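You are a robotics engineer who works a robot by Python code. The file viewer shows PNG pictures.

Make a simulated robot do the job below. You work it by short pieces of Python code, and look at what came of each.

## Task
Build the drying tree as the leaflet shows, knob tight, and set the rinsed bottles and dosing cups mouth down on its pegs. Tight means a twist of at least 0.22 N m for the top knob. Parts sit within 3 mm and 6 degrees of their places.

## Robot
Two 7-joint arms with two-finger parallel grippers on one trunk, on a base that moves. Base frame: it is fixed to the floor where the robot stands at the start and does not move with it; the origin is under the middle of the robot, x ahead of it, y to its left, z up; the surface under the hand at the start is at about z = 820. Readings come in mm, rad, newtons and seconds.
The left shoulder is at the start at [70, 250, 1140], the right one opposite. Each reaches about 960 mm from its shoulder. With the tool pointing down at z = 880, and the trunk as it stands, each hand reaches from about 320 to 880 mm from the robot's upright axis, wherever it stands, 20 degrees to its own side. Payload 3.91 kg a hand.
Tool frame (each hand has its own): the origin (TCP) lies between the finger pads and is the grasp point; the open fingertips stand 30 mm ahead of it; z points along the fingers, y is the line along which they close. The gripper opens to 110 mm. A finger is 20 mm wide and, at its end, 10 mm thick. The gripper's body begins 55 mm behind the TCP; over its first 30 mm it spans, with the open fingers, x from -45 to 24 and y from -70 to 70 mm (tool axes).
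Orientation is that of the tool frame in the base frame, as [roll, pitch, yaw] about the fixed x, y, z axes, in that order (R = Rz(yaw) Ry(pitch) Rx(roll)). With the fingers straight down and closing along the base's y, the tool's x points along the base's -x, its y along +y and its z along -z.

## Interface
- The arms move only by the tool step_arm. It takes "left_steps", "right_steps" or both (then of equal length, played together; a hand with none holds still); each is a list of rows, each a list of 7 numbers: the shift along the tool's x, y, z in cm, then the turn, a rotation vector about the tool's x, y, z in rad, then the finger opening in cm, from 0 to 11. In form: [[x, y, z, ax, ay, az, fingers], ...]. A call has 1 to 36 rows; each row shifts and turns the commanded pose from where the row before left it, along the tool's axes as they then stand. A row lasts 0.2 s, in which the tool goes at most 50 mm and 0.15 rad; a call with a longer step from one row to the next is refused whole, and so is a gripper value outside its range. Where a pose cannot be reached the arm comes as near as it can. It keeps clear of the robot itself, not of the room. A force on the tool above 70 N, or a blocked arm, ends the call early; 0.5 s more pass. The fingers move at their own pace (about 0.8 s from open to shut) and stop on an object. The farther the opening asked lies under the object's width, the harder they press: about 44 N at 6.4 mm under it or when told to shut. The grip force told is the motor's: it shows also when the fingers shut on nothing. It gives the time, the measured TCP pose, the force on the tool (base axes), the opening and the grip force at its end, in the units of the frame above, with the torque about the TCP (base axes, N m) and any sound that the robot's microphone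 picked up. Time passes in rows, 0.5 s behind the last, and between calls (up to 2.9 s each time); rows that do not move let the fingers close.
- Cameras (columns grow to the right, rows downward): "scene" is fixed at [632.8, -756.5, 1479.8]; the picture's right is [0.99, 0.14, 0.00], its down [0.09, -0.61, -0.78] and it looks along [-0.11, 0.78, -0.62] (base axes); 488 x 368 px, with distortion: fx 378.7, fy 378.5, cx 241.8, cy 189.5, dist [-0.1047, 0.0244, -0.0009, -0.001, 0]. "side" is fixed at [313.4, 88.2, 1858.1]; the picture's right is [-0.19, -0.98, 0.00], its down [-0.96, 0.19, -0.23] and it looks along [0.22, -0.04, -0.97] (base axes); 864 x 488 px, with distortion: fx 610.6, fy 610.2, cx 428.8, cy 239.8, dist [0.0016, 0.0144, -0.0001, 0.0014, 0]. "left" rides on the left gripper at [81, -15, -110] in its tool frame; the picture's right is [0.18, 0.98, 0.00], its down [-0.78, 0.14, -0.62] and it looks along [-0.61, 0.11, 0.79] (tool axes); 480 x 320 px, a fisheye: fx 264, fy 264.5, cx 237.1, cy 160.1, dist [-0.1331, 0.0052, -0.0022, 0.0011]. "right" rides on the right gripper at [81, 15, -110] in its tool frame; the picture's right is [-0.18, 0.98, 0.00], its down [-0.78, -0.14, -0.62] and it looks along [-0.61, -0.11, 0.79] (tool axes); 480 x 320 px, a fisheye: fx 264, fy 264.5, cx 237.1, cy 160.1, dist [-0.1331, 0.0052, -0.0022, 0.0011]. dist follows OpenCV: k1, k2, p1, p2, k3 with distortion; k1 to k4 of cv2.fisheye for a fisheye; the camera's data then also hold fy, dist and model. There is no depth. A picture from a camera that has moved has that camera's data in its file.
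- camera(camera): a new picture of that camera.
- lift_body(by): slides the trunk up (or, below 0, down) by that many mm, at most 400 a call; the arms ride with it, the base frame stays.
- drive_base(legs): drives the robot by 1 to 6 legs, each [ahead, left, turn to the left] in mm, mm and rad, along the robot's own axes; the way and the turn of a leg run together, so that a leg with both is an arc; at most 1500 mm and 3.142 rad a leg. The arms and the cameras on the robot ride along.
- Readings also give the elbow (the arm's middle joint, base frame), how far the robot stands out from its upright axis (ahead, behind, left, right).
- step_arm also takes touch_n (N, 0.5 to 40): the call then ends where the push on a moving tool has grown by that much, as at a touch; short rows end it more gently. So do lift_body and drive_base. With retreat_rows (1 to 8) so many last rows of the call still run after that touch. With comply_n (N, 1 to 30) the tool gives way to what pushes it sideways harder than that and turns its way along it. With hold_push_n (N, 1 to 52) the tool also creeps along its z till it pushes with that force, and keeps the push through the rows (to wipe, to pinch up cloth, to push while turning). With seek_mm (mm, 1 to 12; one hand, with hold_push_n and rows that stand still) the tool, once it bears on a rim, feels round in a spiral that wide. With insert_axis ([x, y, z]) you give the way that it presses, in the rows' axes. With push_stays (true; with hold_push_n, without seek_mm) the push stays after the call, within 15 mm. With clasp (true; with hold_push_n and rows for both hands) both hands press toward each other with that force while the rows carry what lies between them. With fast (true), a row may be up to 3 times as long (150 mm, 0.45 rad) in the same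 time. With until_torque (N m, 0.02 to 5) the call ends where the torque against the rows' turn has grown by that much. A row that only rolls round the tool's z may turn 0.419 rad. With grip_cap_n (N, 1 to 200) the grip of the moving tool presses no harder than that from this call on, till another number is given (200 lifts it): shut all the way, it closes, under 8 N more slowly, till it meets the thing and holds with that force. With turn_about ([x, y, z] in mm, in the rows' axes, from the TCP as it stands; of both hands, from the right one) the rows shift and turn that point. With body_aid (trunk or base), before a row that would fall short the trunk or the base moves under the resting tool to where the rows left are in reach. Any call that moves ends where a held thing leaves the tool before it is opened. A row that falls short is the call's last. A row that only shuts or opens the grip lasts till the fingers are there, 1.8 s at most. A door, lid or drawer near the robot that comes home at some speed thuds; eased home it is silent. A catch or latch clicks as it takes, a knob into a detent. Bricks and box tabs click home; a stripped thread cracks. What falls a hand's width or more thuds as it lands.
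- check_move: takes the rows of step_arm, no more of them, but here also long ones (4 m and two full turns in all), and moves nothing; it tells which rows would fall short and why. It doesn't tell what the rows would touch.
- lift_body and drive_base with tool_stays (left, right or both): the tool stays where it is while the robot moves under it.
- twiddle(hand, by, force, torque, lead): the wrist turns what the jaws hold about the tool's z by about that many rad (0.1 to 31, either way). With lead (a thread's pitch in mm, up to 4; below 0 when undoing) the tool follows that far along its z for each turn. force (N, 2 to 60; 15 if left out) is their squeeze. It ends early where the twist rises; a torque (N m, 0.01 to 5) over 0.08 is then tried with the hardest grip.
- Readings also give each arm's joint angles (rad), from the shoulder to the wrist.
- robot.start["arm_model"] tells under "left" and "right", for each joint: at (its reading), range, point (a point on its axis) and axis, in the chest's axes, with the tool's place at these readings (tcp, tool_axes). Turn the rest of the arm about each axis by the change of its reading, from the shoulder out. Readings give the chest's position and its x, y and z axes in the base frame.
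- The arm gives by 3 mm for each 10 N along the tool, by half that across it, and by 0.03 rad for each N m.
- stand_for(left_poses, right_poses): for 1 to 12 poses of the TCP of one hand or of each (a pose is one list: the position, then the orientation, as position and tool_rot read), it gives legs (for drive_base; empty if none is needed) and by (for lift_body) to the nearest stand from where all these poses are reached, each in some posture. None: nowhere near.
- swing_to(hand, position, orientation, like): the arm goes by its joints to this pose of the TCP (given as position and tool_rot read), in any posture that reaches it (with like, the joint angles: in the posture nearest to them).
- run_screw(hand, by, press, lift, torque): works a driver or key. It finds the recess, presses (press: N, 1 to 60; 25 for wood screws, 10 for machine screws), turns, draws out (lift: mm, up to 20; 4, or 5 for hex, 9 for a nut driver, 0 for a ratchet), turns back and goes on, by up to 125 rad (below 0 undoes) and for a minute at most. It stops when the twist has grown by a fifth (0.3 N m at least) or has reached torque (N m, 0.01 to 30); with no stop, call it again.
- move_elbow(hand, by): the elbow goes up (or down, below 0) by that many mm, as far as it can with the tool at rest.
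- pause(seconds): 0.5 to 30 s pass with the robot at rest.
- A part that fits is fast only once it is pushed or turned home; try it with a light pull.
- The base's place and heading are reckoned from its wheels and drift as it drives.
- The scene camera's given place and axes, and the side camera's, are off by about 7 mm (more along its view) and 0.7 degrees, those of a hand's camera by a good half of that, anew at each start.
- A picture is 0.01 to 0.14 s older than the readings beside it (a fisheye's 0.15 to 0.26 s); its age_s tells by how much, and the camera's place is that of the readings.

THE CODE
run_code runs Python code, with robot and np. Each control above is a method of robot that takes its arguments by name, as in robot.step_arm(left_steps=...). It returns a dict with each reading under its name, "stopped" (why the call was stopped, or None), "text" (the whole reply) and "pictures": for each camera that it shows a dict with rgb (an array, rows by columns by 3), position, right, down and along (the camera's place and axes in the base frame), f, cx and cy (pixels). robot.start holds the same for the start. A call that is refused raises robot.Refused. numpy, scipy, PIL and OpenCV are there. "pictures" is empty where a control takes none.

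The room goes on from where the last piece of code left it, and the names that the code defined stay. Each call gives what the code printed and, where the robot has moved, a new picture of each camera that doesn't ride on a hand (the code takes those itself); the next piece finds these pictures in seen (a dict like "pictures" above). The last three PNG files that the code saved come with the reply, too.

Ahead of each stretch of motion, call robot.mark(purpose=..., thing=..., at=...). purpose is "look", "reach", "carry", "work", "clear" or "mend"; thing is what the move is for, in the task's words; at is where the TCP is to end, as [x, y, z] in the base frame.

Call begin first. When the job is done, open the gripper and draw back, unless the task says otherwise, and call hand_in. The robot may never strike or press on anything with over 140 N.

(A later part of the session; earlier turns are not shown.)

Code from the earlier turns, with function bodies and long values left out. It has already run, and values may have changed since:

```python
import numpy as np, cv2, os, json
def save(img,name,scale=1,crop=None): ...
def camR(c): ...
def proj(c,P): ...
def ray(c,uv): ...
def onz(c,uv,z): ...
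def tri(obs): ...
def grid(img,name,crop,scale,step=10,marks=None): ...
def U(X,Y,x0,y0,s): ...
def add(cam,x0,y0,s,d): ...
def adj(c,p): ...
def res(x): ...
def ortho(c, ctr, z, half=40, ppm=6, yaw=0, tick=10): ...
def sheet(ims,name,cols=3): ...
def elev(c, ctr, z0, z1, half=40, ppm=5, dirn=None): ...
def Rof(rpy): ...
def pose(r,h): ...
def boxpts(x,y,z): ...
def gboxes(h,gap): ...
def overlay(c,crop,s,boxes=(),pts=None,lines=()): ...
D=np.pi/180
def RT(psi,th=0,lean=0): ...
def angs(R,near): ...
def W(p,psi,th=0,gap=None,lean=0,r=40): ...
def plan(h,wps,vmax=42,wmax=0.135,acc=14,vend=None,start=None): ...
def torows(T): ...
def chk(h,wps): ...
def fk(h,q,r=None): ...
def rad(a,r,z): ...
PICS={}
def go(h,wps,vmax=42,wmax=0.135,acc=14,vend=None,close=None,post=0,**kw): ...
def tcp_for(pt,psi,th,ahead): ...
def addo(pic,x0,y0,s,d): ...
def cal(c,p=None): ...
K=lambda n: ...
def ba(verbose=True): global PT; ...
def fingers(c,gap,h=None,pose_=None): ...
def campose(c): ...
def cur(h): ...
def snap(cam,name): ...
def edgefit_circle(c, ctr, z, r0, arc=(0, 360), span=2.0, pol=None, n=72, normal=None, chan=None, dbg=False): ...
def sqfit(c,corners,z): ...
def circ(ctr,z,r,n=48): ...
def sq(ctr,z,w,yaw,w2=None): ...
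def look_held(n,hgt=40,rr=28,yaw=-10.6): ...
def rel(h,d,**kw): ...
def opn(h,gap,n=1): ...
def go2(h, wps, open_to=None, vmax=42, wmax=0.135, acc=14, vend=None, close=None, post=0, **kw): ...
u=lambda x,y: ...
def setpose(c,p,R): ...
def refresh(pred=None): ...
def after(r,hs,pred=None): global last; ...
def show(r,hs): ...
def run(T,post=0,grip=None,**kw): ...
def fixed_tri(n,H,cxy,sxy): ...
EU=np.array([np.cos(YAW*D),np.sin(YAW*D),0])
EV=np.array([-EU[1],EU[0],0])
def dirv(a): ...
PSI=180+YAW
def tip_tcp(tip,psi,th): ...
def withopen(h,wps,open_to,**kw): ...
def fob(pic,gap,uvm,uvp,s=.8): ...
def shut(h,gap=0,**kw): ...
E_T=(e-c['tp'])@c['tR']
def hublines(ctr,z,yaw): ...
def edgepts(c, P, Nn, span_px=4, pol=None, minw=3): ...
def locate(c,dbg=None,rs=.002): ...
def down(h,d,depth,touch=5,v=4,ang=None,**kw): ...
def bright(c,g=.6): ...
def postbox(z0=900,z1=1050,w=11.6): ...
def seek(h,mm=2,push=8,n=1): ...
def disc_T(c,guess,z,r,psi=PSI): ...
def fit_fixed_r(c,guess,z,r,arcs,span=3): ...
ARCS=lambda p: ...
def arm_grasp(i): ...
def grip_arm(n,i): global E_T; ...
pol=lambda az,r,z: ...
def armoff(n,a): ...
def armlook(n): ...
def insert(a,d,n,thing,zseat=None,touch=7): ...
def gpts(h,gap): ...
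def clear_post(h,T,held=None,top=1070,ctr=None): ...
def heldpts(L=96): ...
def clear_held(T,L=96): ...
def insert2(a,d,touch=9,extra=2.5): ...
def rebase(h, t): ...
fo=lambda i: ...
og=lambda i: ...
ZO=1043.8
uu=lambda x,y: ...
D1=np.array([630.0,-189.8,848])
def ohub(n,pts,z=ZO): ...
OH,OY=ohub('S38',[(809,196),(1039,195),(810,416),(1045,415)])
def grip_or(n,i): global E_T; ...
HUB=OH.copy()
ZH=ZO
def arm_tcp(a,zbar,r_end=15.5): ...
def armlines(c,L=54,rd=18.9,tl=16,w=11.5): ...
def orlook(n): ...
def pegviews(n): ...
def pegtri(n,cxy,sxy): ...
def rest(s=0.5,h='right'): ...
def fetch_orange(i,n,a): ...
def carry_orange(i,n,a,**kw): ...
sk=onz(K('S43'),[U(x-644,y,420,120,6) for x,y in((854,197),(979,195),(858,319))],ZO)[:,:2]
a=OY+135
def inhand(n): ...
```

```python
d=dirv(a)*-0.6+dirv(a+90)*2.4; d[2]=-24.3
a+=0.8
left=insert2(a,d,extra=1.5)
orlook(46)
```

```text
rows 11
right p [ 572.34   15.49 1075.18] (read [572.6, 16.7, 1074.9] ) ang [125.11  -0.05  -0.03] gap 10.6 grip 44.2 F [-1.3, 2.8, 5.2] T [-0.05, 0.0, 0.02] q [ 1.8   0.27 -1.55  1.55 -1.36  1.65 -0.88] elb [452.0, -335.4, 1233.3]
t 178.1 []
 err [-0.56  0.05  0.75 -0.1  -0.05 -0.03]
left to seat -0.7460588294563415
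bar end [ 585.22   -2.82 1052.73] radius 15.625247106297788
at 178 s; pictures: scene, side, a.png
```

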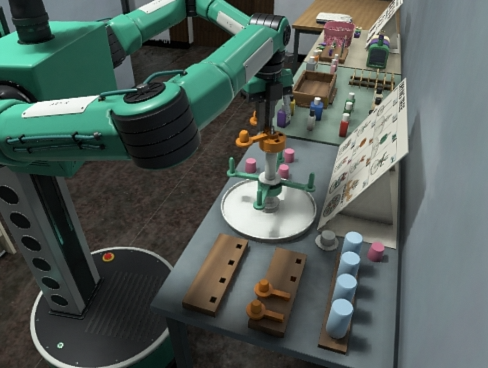

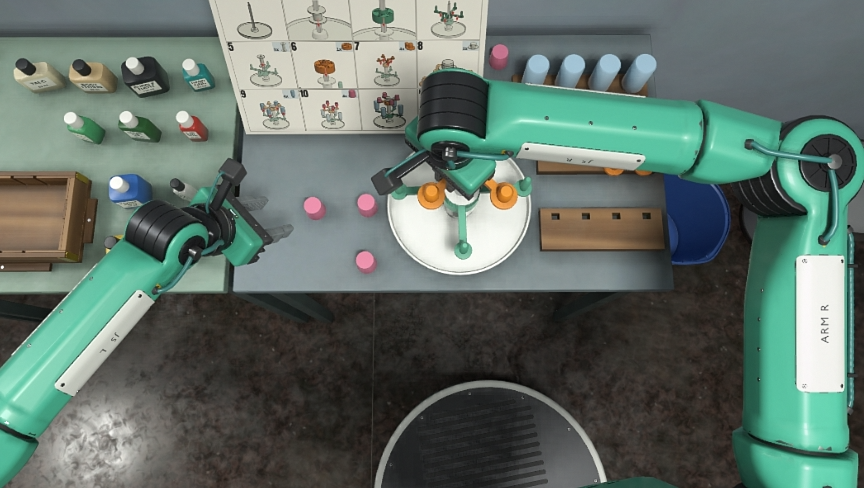

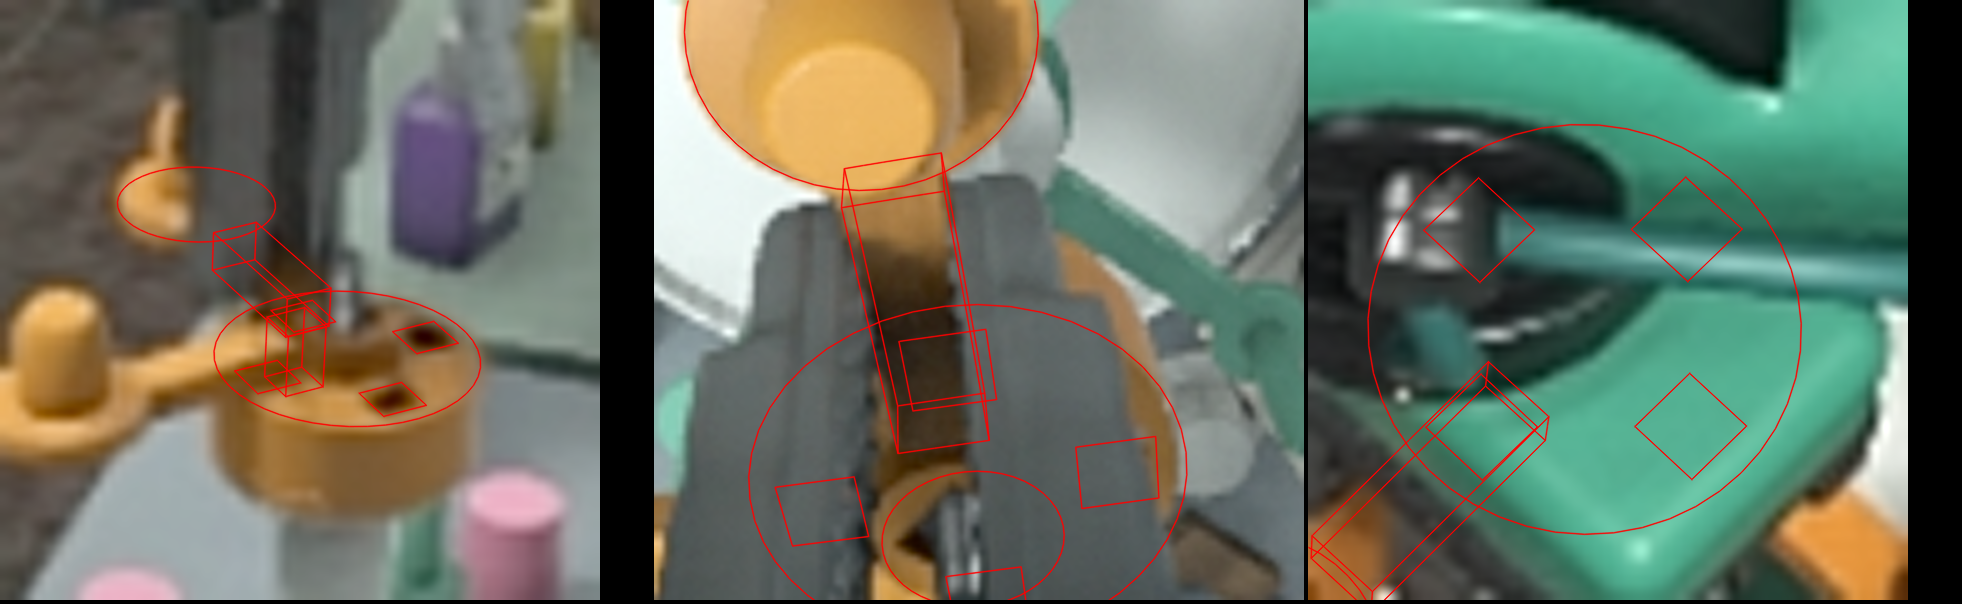

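```python
rebase('right',[572.7,15.2,1074.2,a,0,0])
fetch_orange(3,47,a)
```

```text
19
rows 19
right p [ 643.06 -297.88  882.01] (read [642.9, -297.3, 882.9] ) ang [169.43   0.01  -0.08] gap 26.4 grip 0.2 F [1.3, 0.4, -0.5] T [0.02, -0.03, -0.01] q [ 1.48  0.83 -1.61  1.56 -1.63  1.46 -2.22] elb [355.0, -531.6, 1116.8]
t 183.9 []
 err [ 0.09  0.3   0.01 -0.07  0.01 -0.08]
(array([ 610.66, -290.36,  848.  ]), np.float64(0.16682818311771969), np.int64(60)) [ 611.01 -292.26  848.  ]
rows 2
right p [ 641.89 -296.43  872.8 ] (read [640.5, -296.4, 872.9] ) ang [169.44   0.06  -0.06] gap 26.4 grip 0.1 F [0.6, -0.5, 0.9] T [-0.01, -0.01, 0.0] q [ 1.46  0.83 -1.61  1.57 -1.64  1.44 -2.21] elb [351.9, -531.5, 1111.6]
t 184.6 []
 err [-0.53 -0.19 -0.2  -0.06  0.06 -0.06]
right p [ 641.91 -296.62  873.18] (read [641.8, -297.5, 871.5] ) ang [169.42   0.06  -0.14] gap 10.6 grip 43.4 F [-0.3, -0.7, 0.0] T [0.03, 0.0, 0.01] q [ 1.46  0.83 -1.61  1.56 -1.64  1.45 -2.21] elb [351.9, -531.5, 1111.6]
t 185.2 []
disc (array([ 611.96, -291.01,  848.  ]), np.float64(0.1990424033756541), np.int64(60)) E_T [-23.55   0.04  22.36]
at 185 s; pictures: scene, side, a.png
```

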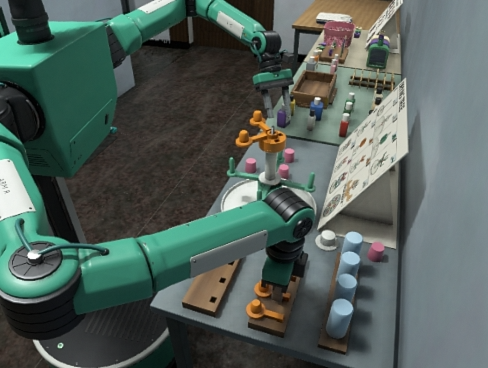

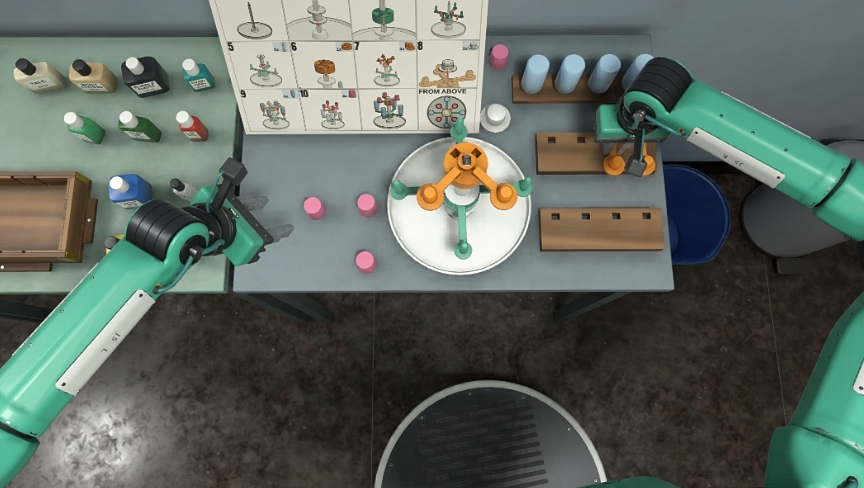

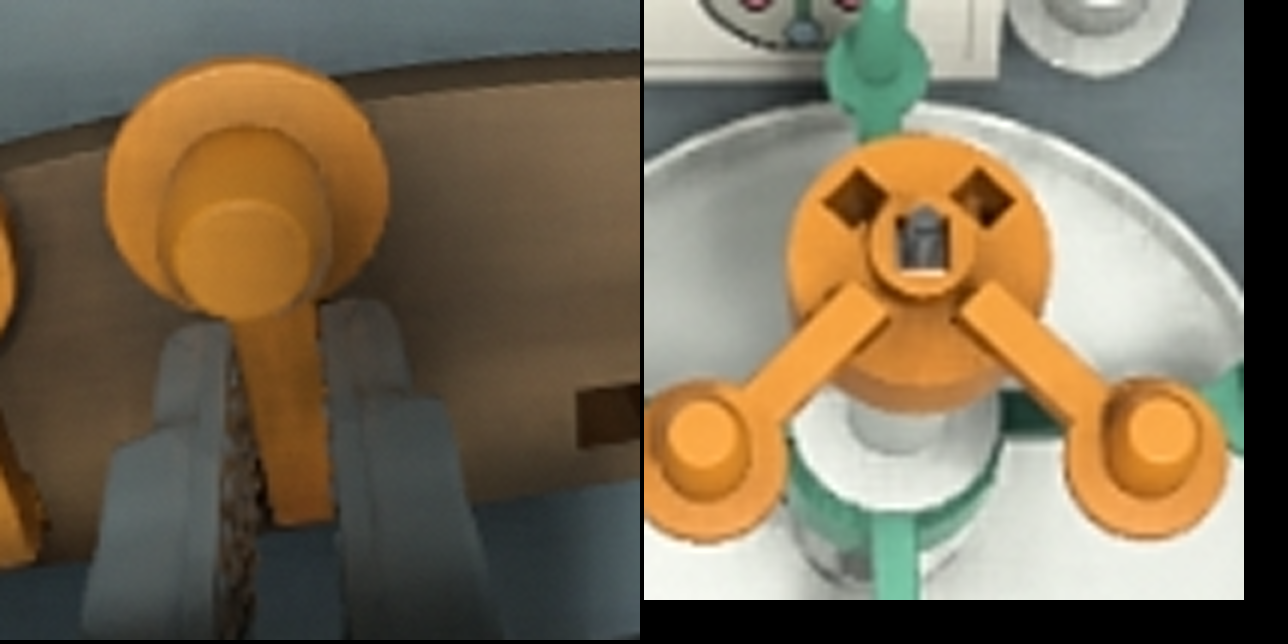

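```python
sk=onz(K('S47'),[U(x-644,y,420,120,6) for x,y in((855,197),(982,197))],ZO)[:,:2]; print(sk,np.arctan2(*(sk[0]-sk[1])[::-1])/D)
OY2=np.arctan2(*(sk[0]-sk[1])[::-1])/D-90; a=OY2+45; print(a)
HUB=sk[0]-dirv(a)[:2]*20.9; print(HUB)
d=carry_orange(3,49,a,f=.35)
inhand(49)
sheet([overlay(bright(K('R%d'%n),.7),(190,35,280,175),6) for n in (41,49)],'b.png',2)
```

```text
[[612.49  -3.24]
 [606.91 -32.42]] 79.16904654800192
34.169046548001916
[595.2  -14.98]
every row is in reach
24
rows 25
right p [ 627.39    7.54 1099.54] (read [626.5, 7.4, 1100.0] ) ang [34.18 -0.04  0.03] gap 10.6 grip 44.0 F [0.0, 0.8, 0.2] T [-0.02, 0.04, 0.01] q [ 1.85  0.23 -1.6   1.35 -1.31  1.66  0.54] elb [449.4, -319.5, 1255.0]
t 191.0 []
 err [-0.11  0.59 -0.62  0.01 -0.04  0.03]
bar end [ 607.89   -5.69 1077.2 ] radius 15.732625855228276
locate [-0.48 -0.08  0.79] [-0.03 -0.02 -0.  ] n 134 med 0.18046827494769843
to go [  0.52  -0.55 -24.19] radial 0.12112269692888673 tang -0.7501260507337473
49 disc in tool [30.71 -0.07 25.16] (np.float64(0.2334454550531132), np.int64(60))
at 191 s; pictures: scene, side, a.png, b.png
```

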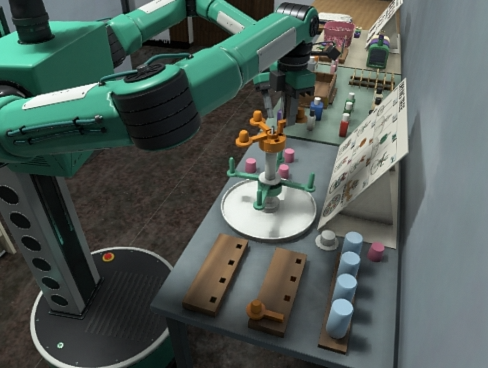

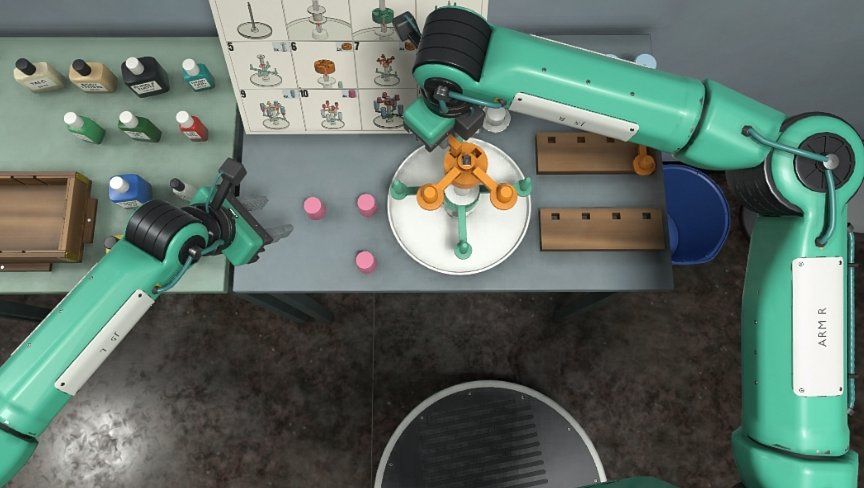

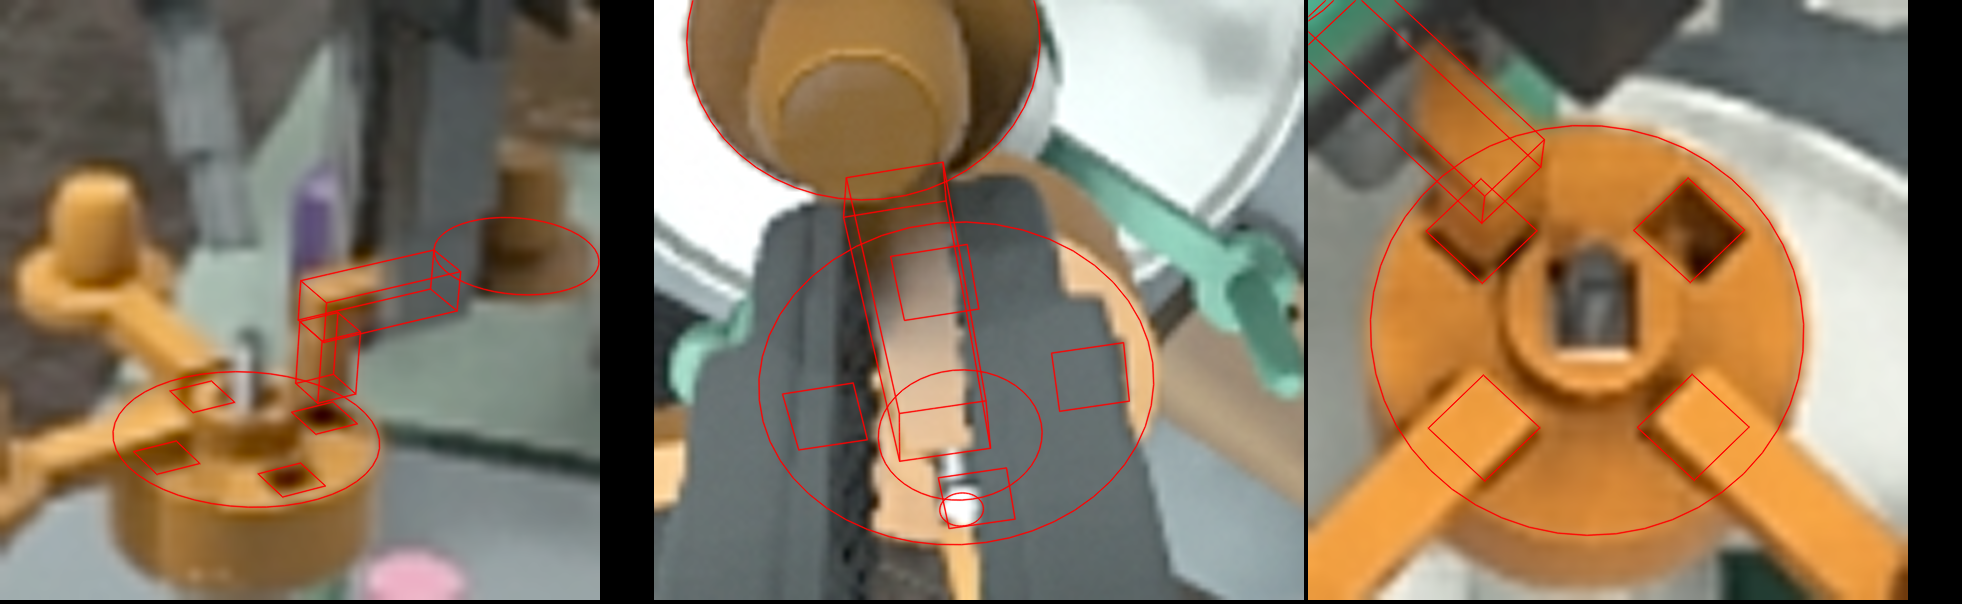

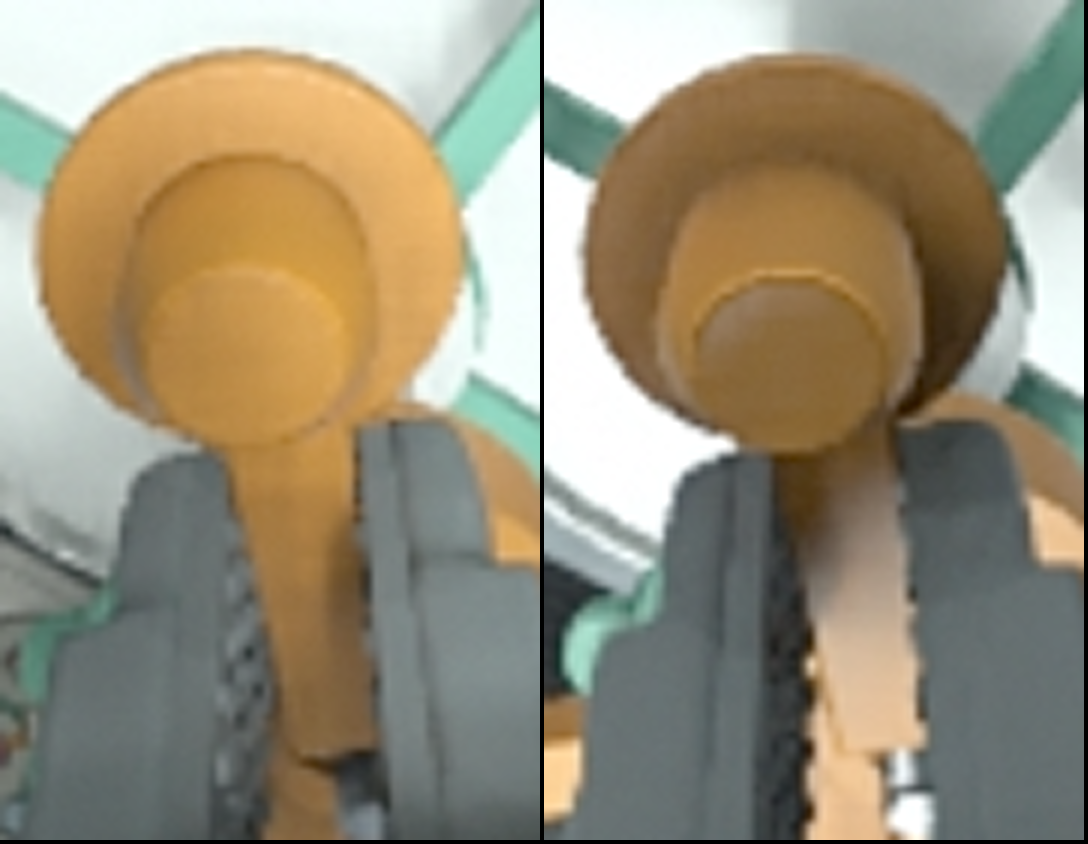

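```python
d=dirv(a)*-0.1+dirv(a+90)*-0.8; d[2]=-24.0
left=insert2(a,d,extra=1.5)
orlook(50)
```

```text
rows 11
right p [ 628.73    6.32 1094.13] (read [628.2, 6.1, 1091.6] ) ang [34.23 -0.26  0.23] gap 10.6 grip 43.9 F [0.8, 0.5, 0.8] T [-0.04, -0.01, -0.03] q [ 1.84  0.23 -1.6   1.36 -1.32  1.65  0.54] elb [447.4, -319.4, 1247.0]
t 193.0 ["stopped in row 7 (right hand): the force on the tool changed by as much as was asked; the commanded pose now lies on the row's line, as far along as the tool got"]
 err [ 0.97 -0.5  20.09  0.06 -0.26  0.23]
left to seat 18.592257307487216
bar end [ 609.13   -6.91 1071.88] radius 16.099806166989918
at 193 s; pictures: scene, side, a.png
```

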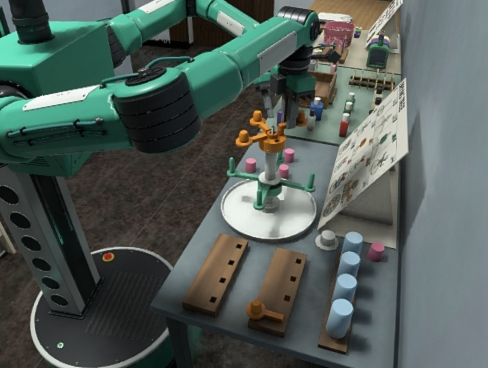

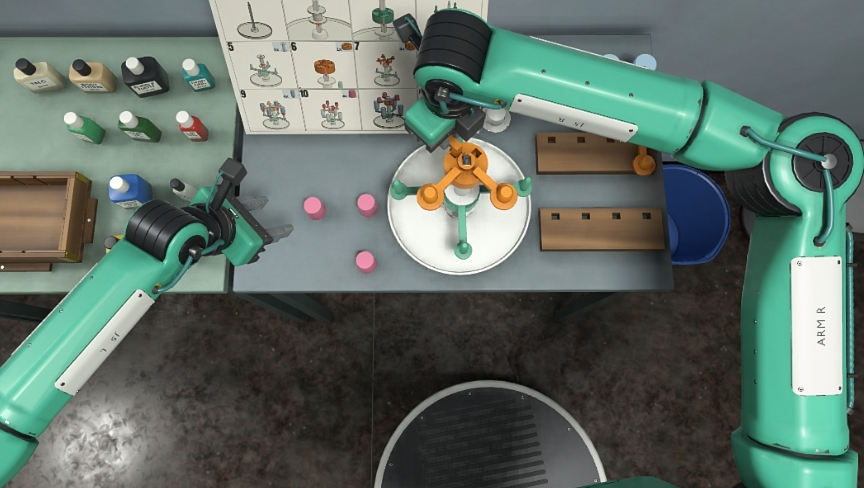

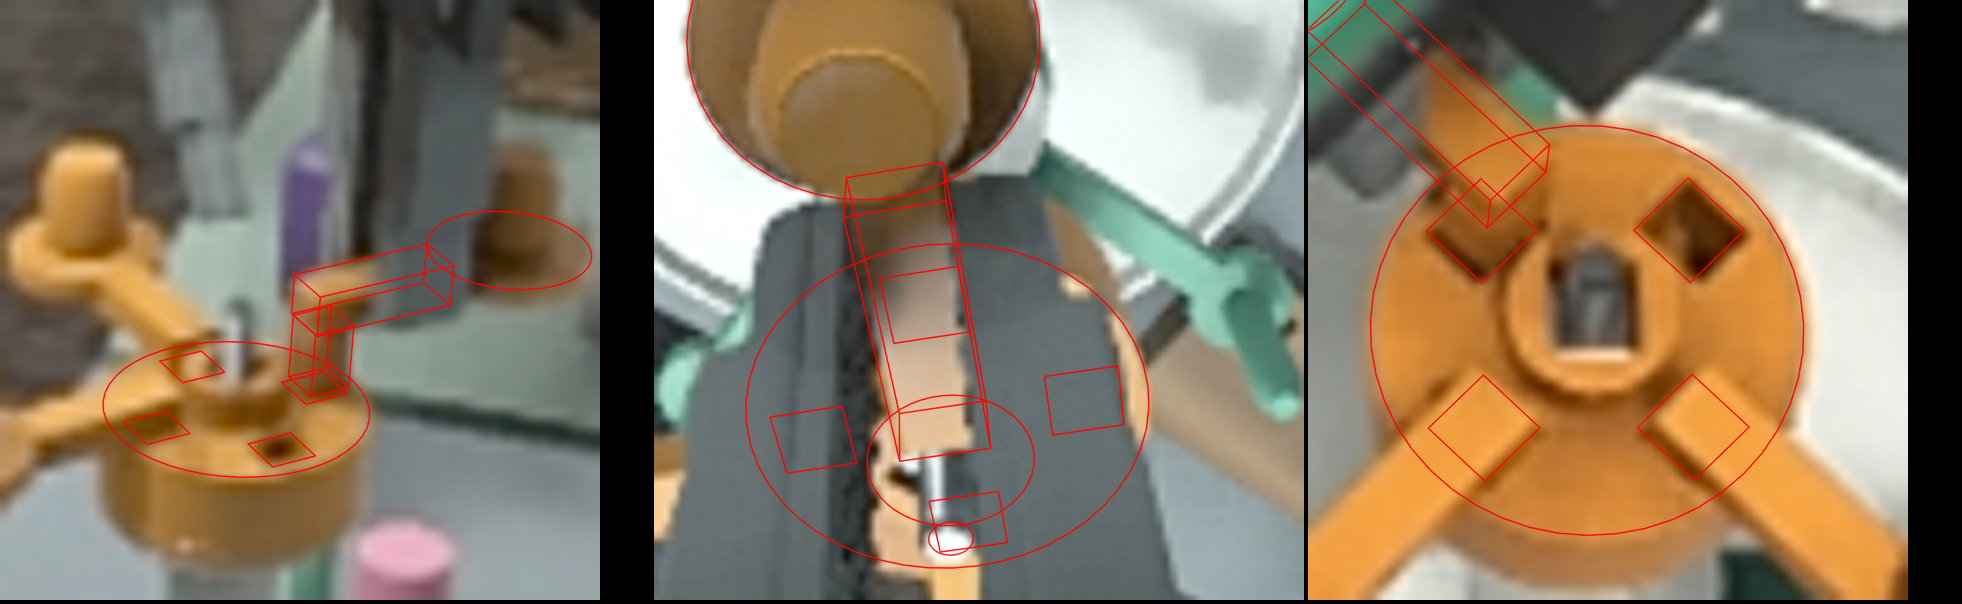

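```python
rest(); orlook(51); d=armoff(51,a)
```

```text
right p [ 628.8     6.28 1094.1 ] (read [628.3, 6.1, 1091.5] ) ang [34.22 -0.28  0.24] gap 10.6 grip 43.9 F [-0.5, -0.7, 0.7] T [0.01, 0.02, -0.02] q [ 1.84  0.23 -1.6   1.36 -1.32  1.65  0.54] elb [447.4, -319.4, 1247.0]
t 193.5 []
bar end [ 609.19   -6.95 1071.86] radius 16.13115445323146
locate [ 0.41 -0.95 -0.82] [-0.07 -0.11  0.  ] n 136 med 0.17893876391396854
to go [ -1.7    1.59 -17.21] radial -0.5082850327886289 tang 2.2717469062012574
at 193 s; pictures: scene, side, a.png
```

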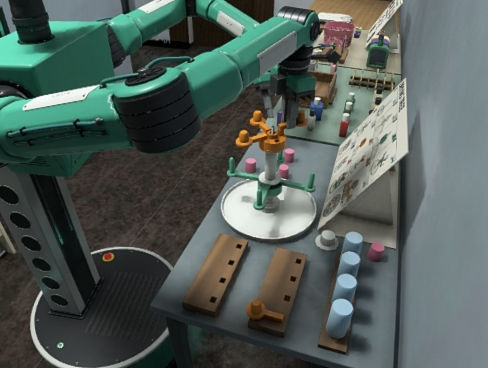

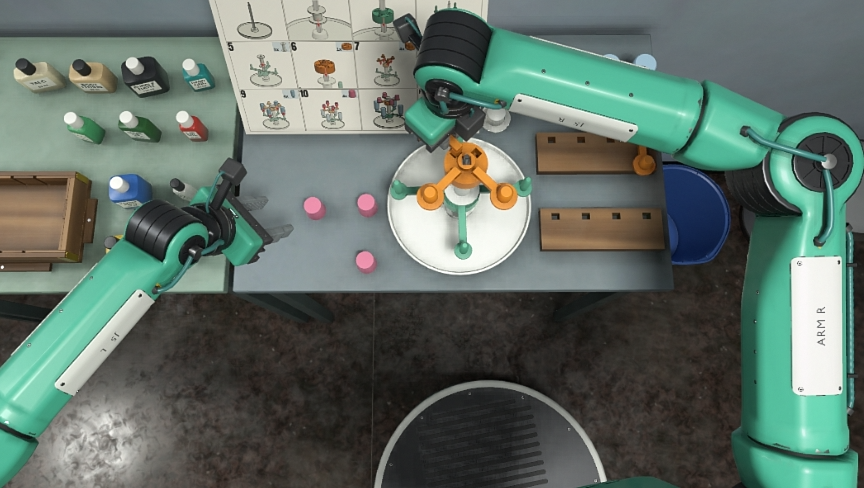

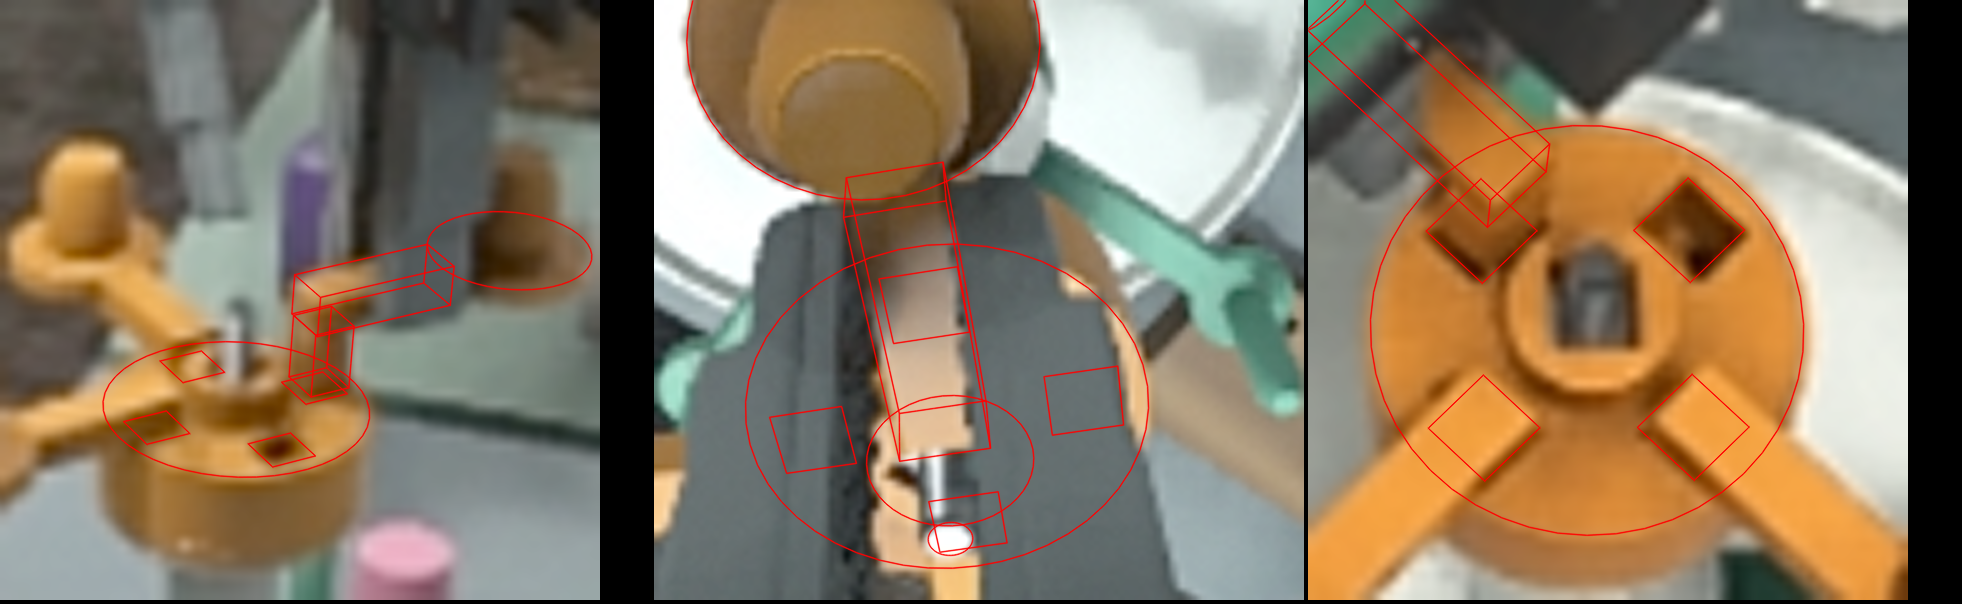

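```python
def reinsert(a,d,extra=1.5,touch=9):
    c=cur('right'); need=-d[2]; t=np.r_[c[:3]+[d[0],d[1],0],c[3:]]
    zs=[-0.7,-0.3,1,3]+list(np.arange(5.5,need+extra,3))+[need+extra]
    run(dict(right=np.array([c]+[t-[0,0,z,0,0,0,0] for z in zs])),touch_n=touch); left=need-(c[2]-cur('right')[2]); print('left to seat',left); return left
robot.mark(purpose='work',thing='orange arm 3',at=list(arm_tcp(a,ZH+10)))
d=dirv(a)*-0.4+dirv(a+90)*1.8; d[2]=-17.0
left=reinsert(a,d)
orlook(52)
```

```text
rows 10
right p [ 627.17    8.48 1075.9 ] (read [626.4, 8.3, 1075.2] ) ang [34.21 -0.19  0.04] gap 10.6 grip 43.8 F [3.1, 0.0, 3.8] T [-0.06, -0.07, 0.05] q [ 1.82  0.23 -1.61  1.38 -1.34  1.63  0.55] elb [450.5, -321.4, 1241.4]
t 195.7 []
 err [-0.28  0.93  0.3  -0.01  0.09 -0.2 ]
left to seat -1.2010359181265358
bar end [ 607.63   -4.79 1053.62] radius 16.075860310374562
at 196 s; pictures: scene, side, a.png
```

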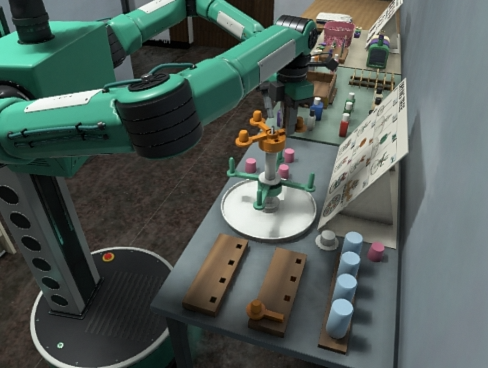

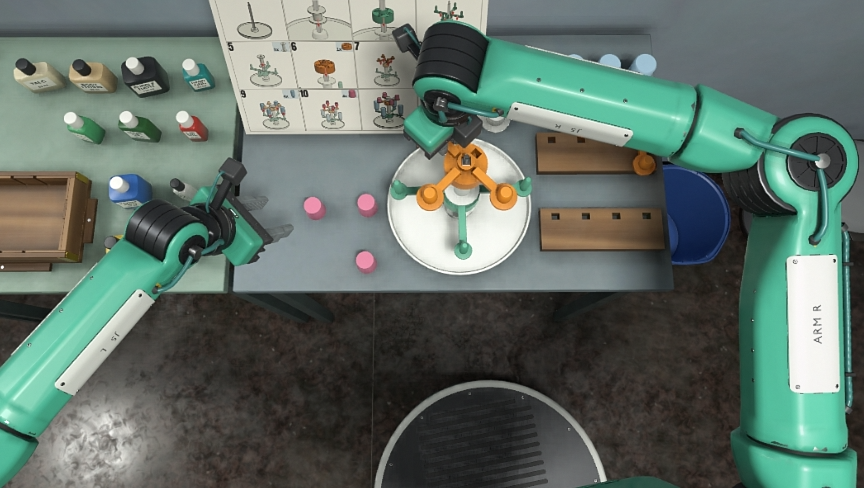

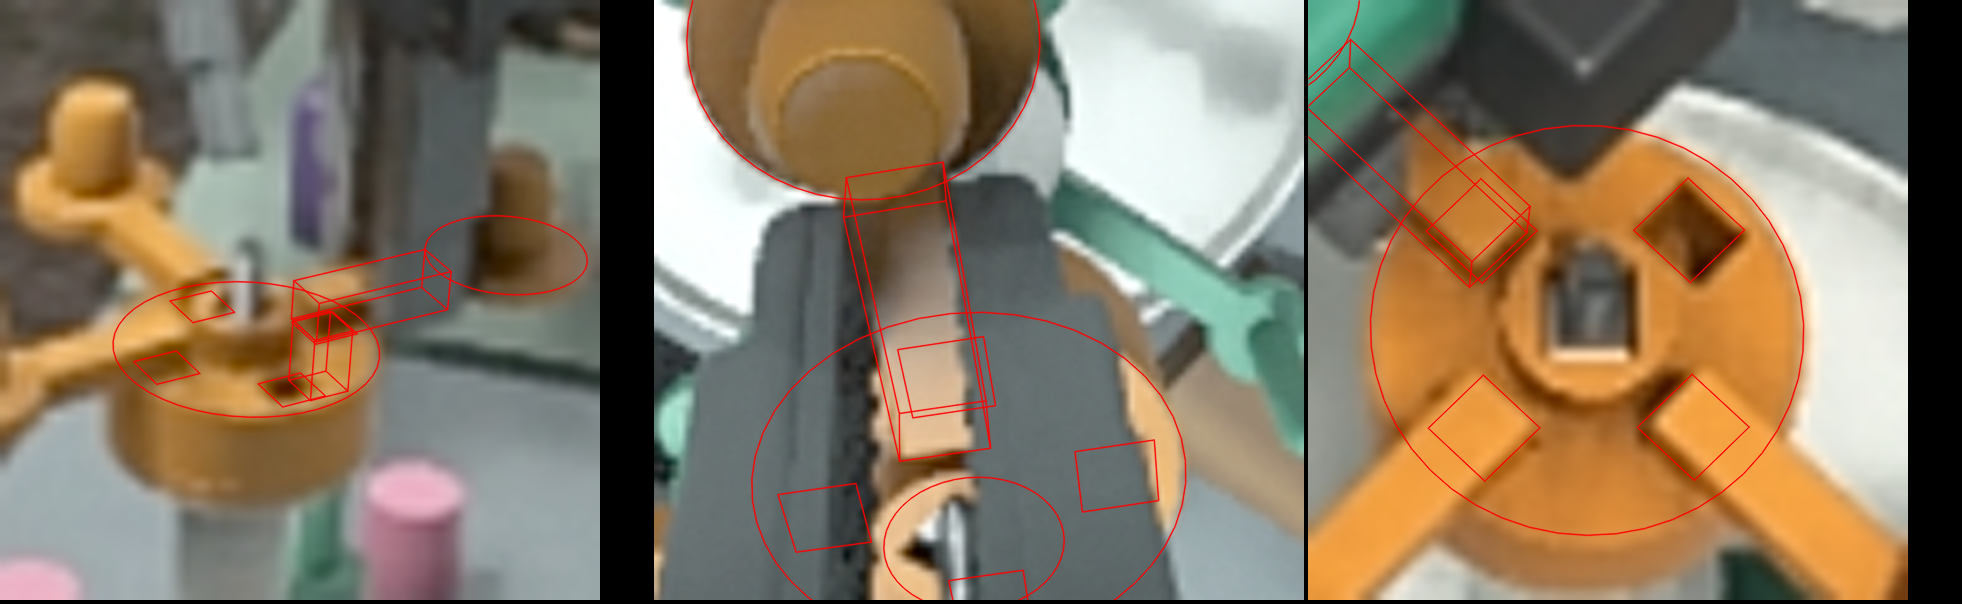

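```python
rebase('right',[626.9,8.0,1075.0,a,-.2,.1])
D1=D1+np.array([0,1.0,0])
fetch_orange(4,53,a)
```

```text
26
rows 26
right p [ 634.03 -348.56  882.87] (read [633.3, -346.2, 881.3] ) ang [169.35  -0.21  -0.09] gap 26.8 grip 0.0 F [-0.7, 0.6, 0.6] T [0.0, 0.0, 0.05] q [ 1.5   0.92 -1.64  1.58 -1.61  1.44 -2.29] elb [325.3, -557.7, 1116.7]
t 202.5 []
 err [ 0.56 -0.15  0.87 -0.15 -0.21 -0.09]
(array([ 602.39, -342.42,  848.  ]), np.float64(0.20179799148607924), np.int64(60)) [ 601.52 -342.48  848.  ]
rows 2
right p [ 634.69 -348.25  872.59] (read [633.6, -347.9, 872.2] ) ang [169.62  -0.08  -0.12] gap 26.8 grip 0.1 F [0.0, -0.1, 1.0] T [0.0, -0.02, -0.04] q [ 1.49  0.92 -1.64  1.58 -1.62  1.43 -2.31] elb [324.5, -556.1, 1116.9]
t 203.2 []
 err [ 0.54  0.06 -0.41  0.12 -0.08 -0.12]
right p [ 634.97 -348.27  872.5 ] (read [633.7, -347.9, 872.4] ) ang [169.68  -0.1   -0.18] gap 10.6 grip 44.3 F [-0.1, -1.2, -0.7] T [-0.03, 0.01, 0.03] q [ 1.49  0.92 -1.64  1.57 -1.62  1.43 -2.31] elb [324.5, -556.1, 1116.9]
t 203.8 []
disc (array([ 602.88, -342.43,  848.  ]), np.float64(0.14018086237821373), np.int64(60)) E_T [-21.35  -0.24  21.74]
at 204 s; pictures: scene, side, a.png
```

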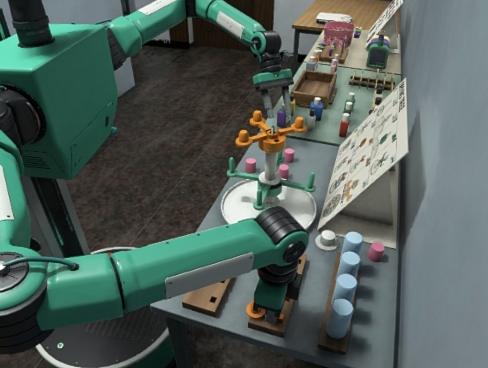

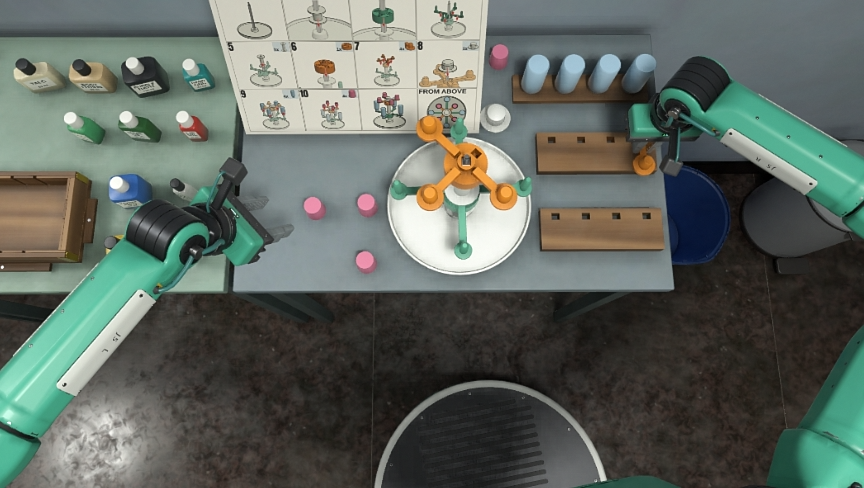

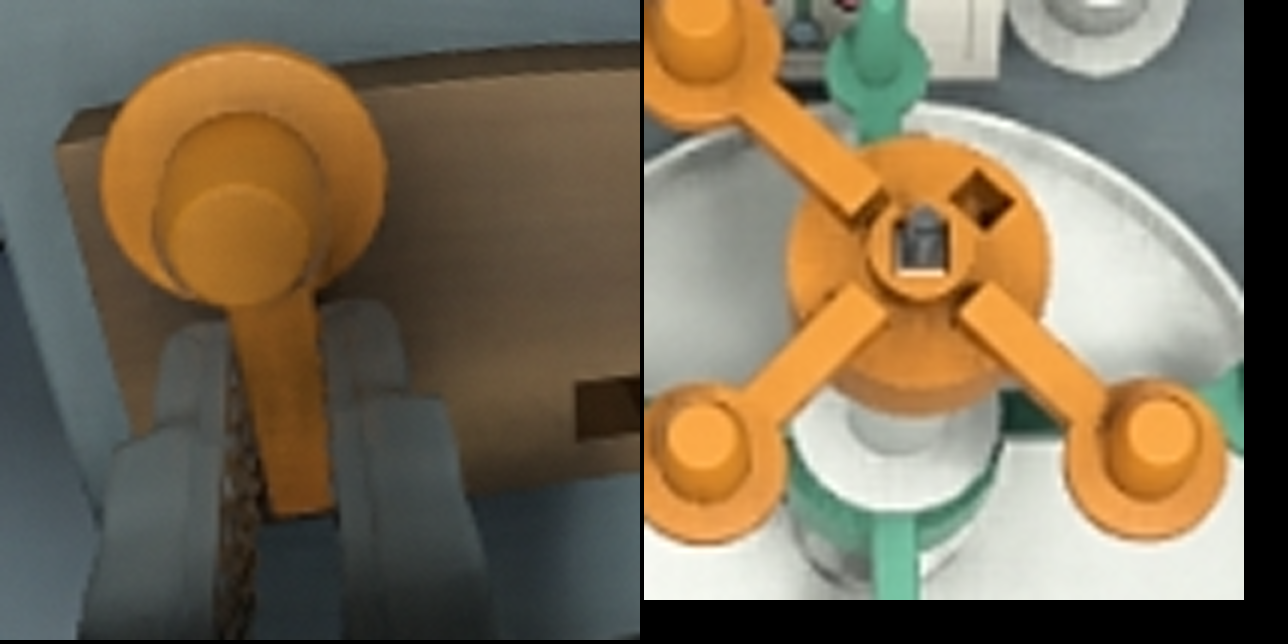

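```python
sk=onz(K('S53'),U(981-644,199,420,120,6),ZO)[:2]; a=-55.8; HUB=sk-dirv(a)[:2]*20.9; print(sk,HUB)
d=carry_orange(4,55,a,f=.45,wmax=.19,fast=True)
inhand(55)
sheet([overlay(bright(K('R%d'%n),.7),(190,35,280,175),6) for n in (41,55)],'b.png',2)
```

```text
[606.46 -32.09] [594.72 -14.8 ]
every row is in reach
28
rows 29
right p [ 613.9   -43.85 1098.76] (read [611.6, -43.7, 1096.1] ) ang [-55.85  -0.    -0.24] gap 10.6 grip 44.2 F [0.5, 0.1, -0.5] T [-0.03, -0.03, -0.02] q [ 1.92  0.35 -1.68  1.48 -1.25  1.62  2.1 ] elb [427.8, -366.2, 1265.9]
t 210.6 []
 err [-1.53  1.43 -0.78 -0.05 -0.   -0.24]
bar end [ 601.84  -26.23 1077.02] radius 13.466909962870847
locate [-1.25  0.1  -0.42] [-0.13  0.06  0.  ] n 130 med 0.18734626554713518
to go [  2.81  -1.36 -22.77] radial 2.700640900809947 tang 1.5611580457379886
55 disc in tool [32.73 -0.09 24.54] (np.float64(0.2158844584699724), np.int64(60))
at 211 s; pictures: scene, side, a.png, b.png
```

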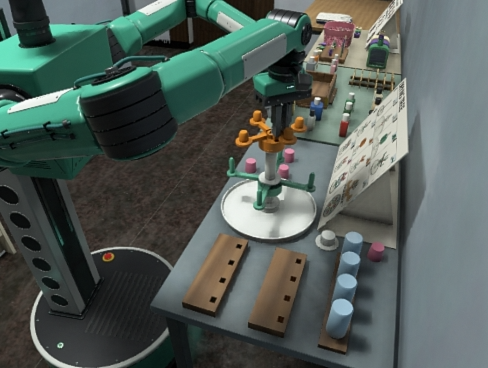

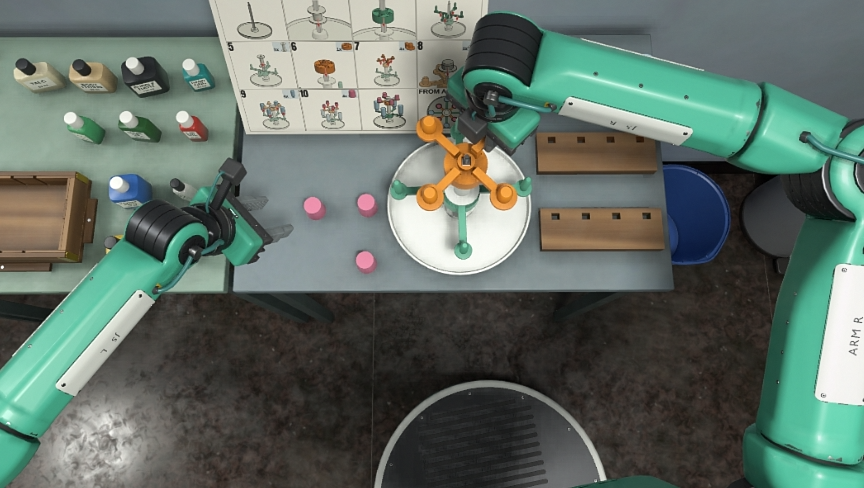

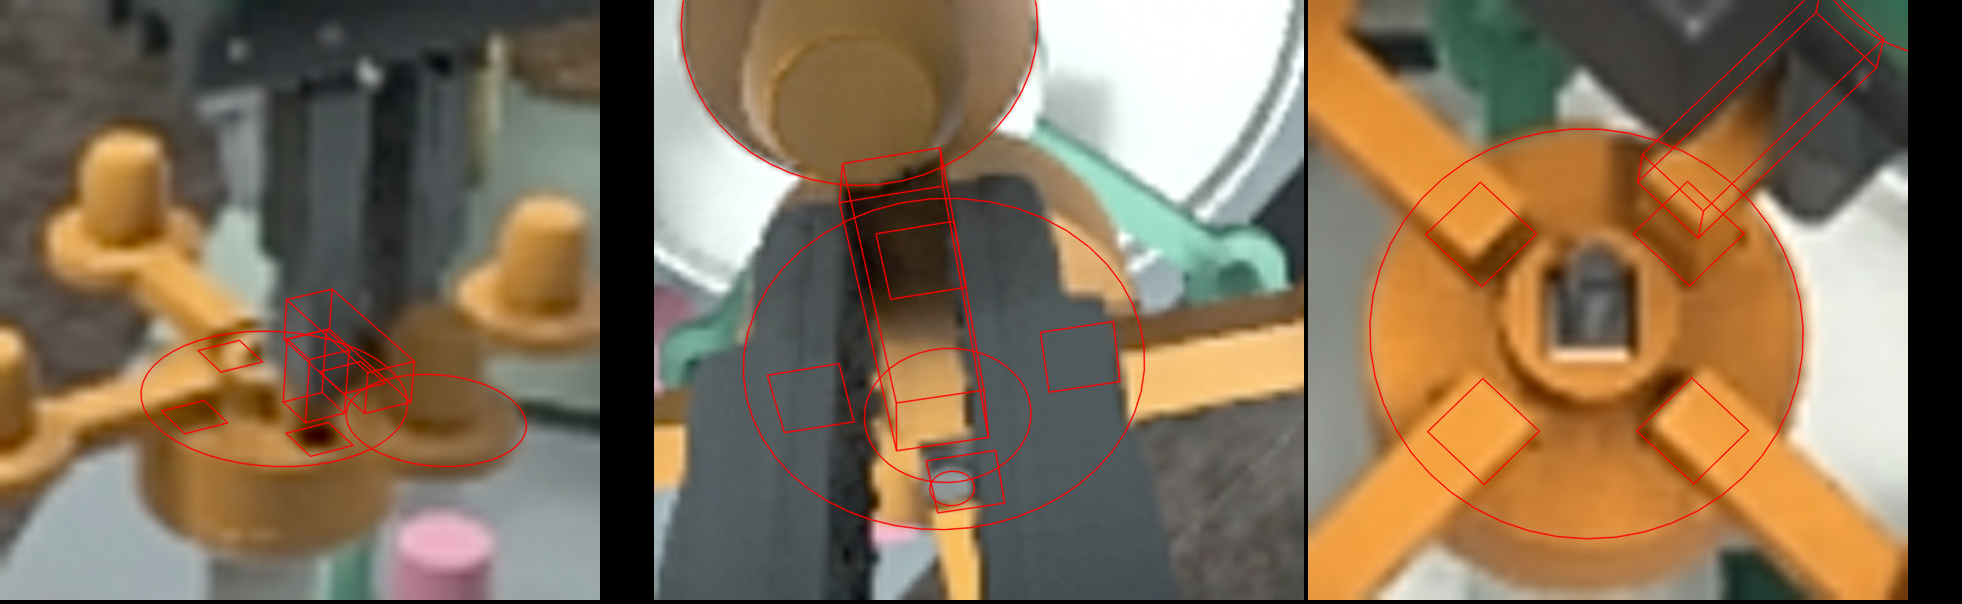

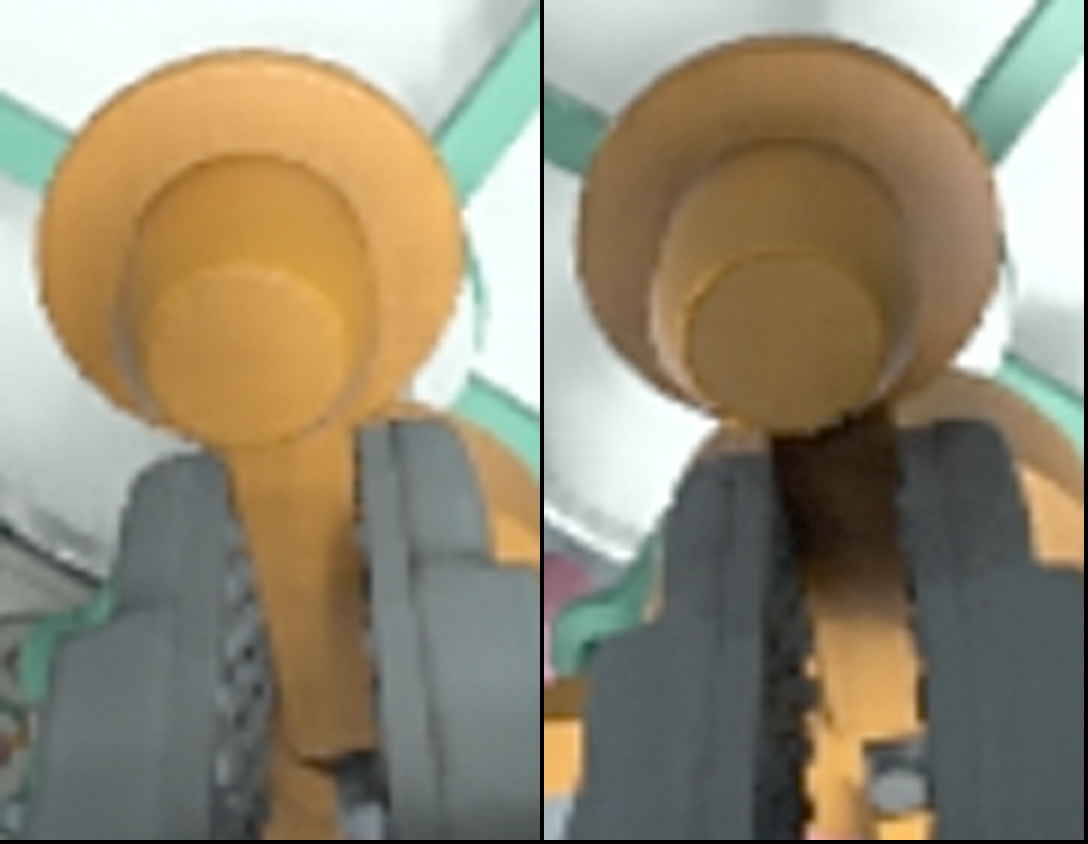

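```python
d=dirv(a)*2.4+dirv(a+90)*1.4; d[2]=-22.8
left=insert2(a,d,extra=1.5)
if left>3: rest()
orlook(56); d=armoff(56,a)
```

```text
rows 11
right p [ 616.89  -45.05 1074.81] (read [615.9, -45.1, 1075.9] ) ang [-55.87   0.01  -0.2 ] gap 10.6 grip 43.7 F [0.1, -0.2, 4.3] T [-0.01, 0.05, 0.03] q [ 1.89  0.35 -1.69  1.48 -1.27  1.59  2.09] elb [433.2, -369.3, 1256.3]
t 213.0 []
 err [ 0.48 -0.01  0.35 -0.07  0.01 -0.2 ]
left to seat -1.1509272008376676
bar end [ 604.86  -27.43 1053.07] radius 16.192108739703627
locate [-0.44 -1.18  1.46] [-0.13  0.09  0.  ] n 135 med 0.19405365516977144
to go [-1.01  1.12 -0.7 ] radial -1.491423265378354 tang -0.2039327972465951
at 213 s; pictures: scene, side, a.png
```

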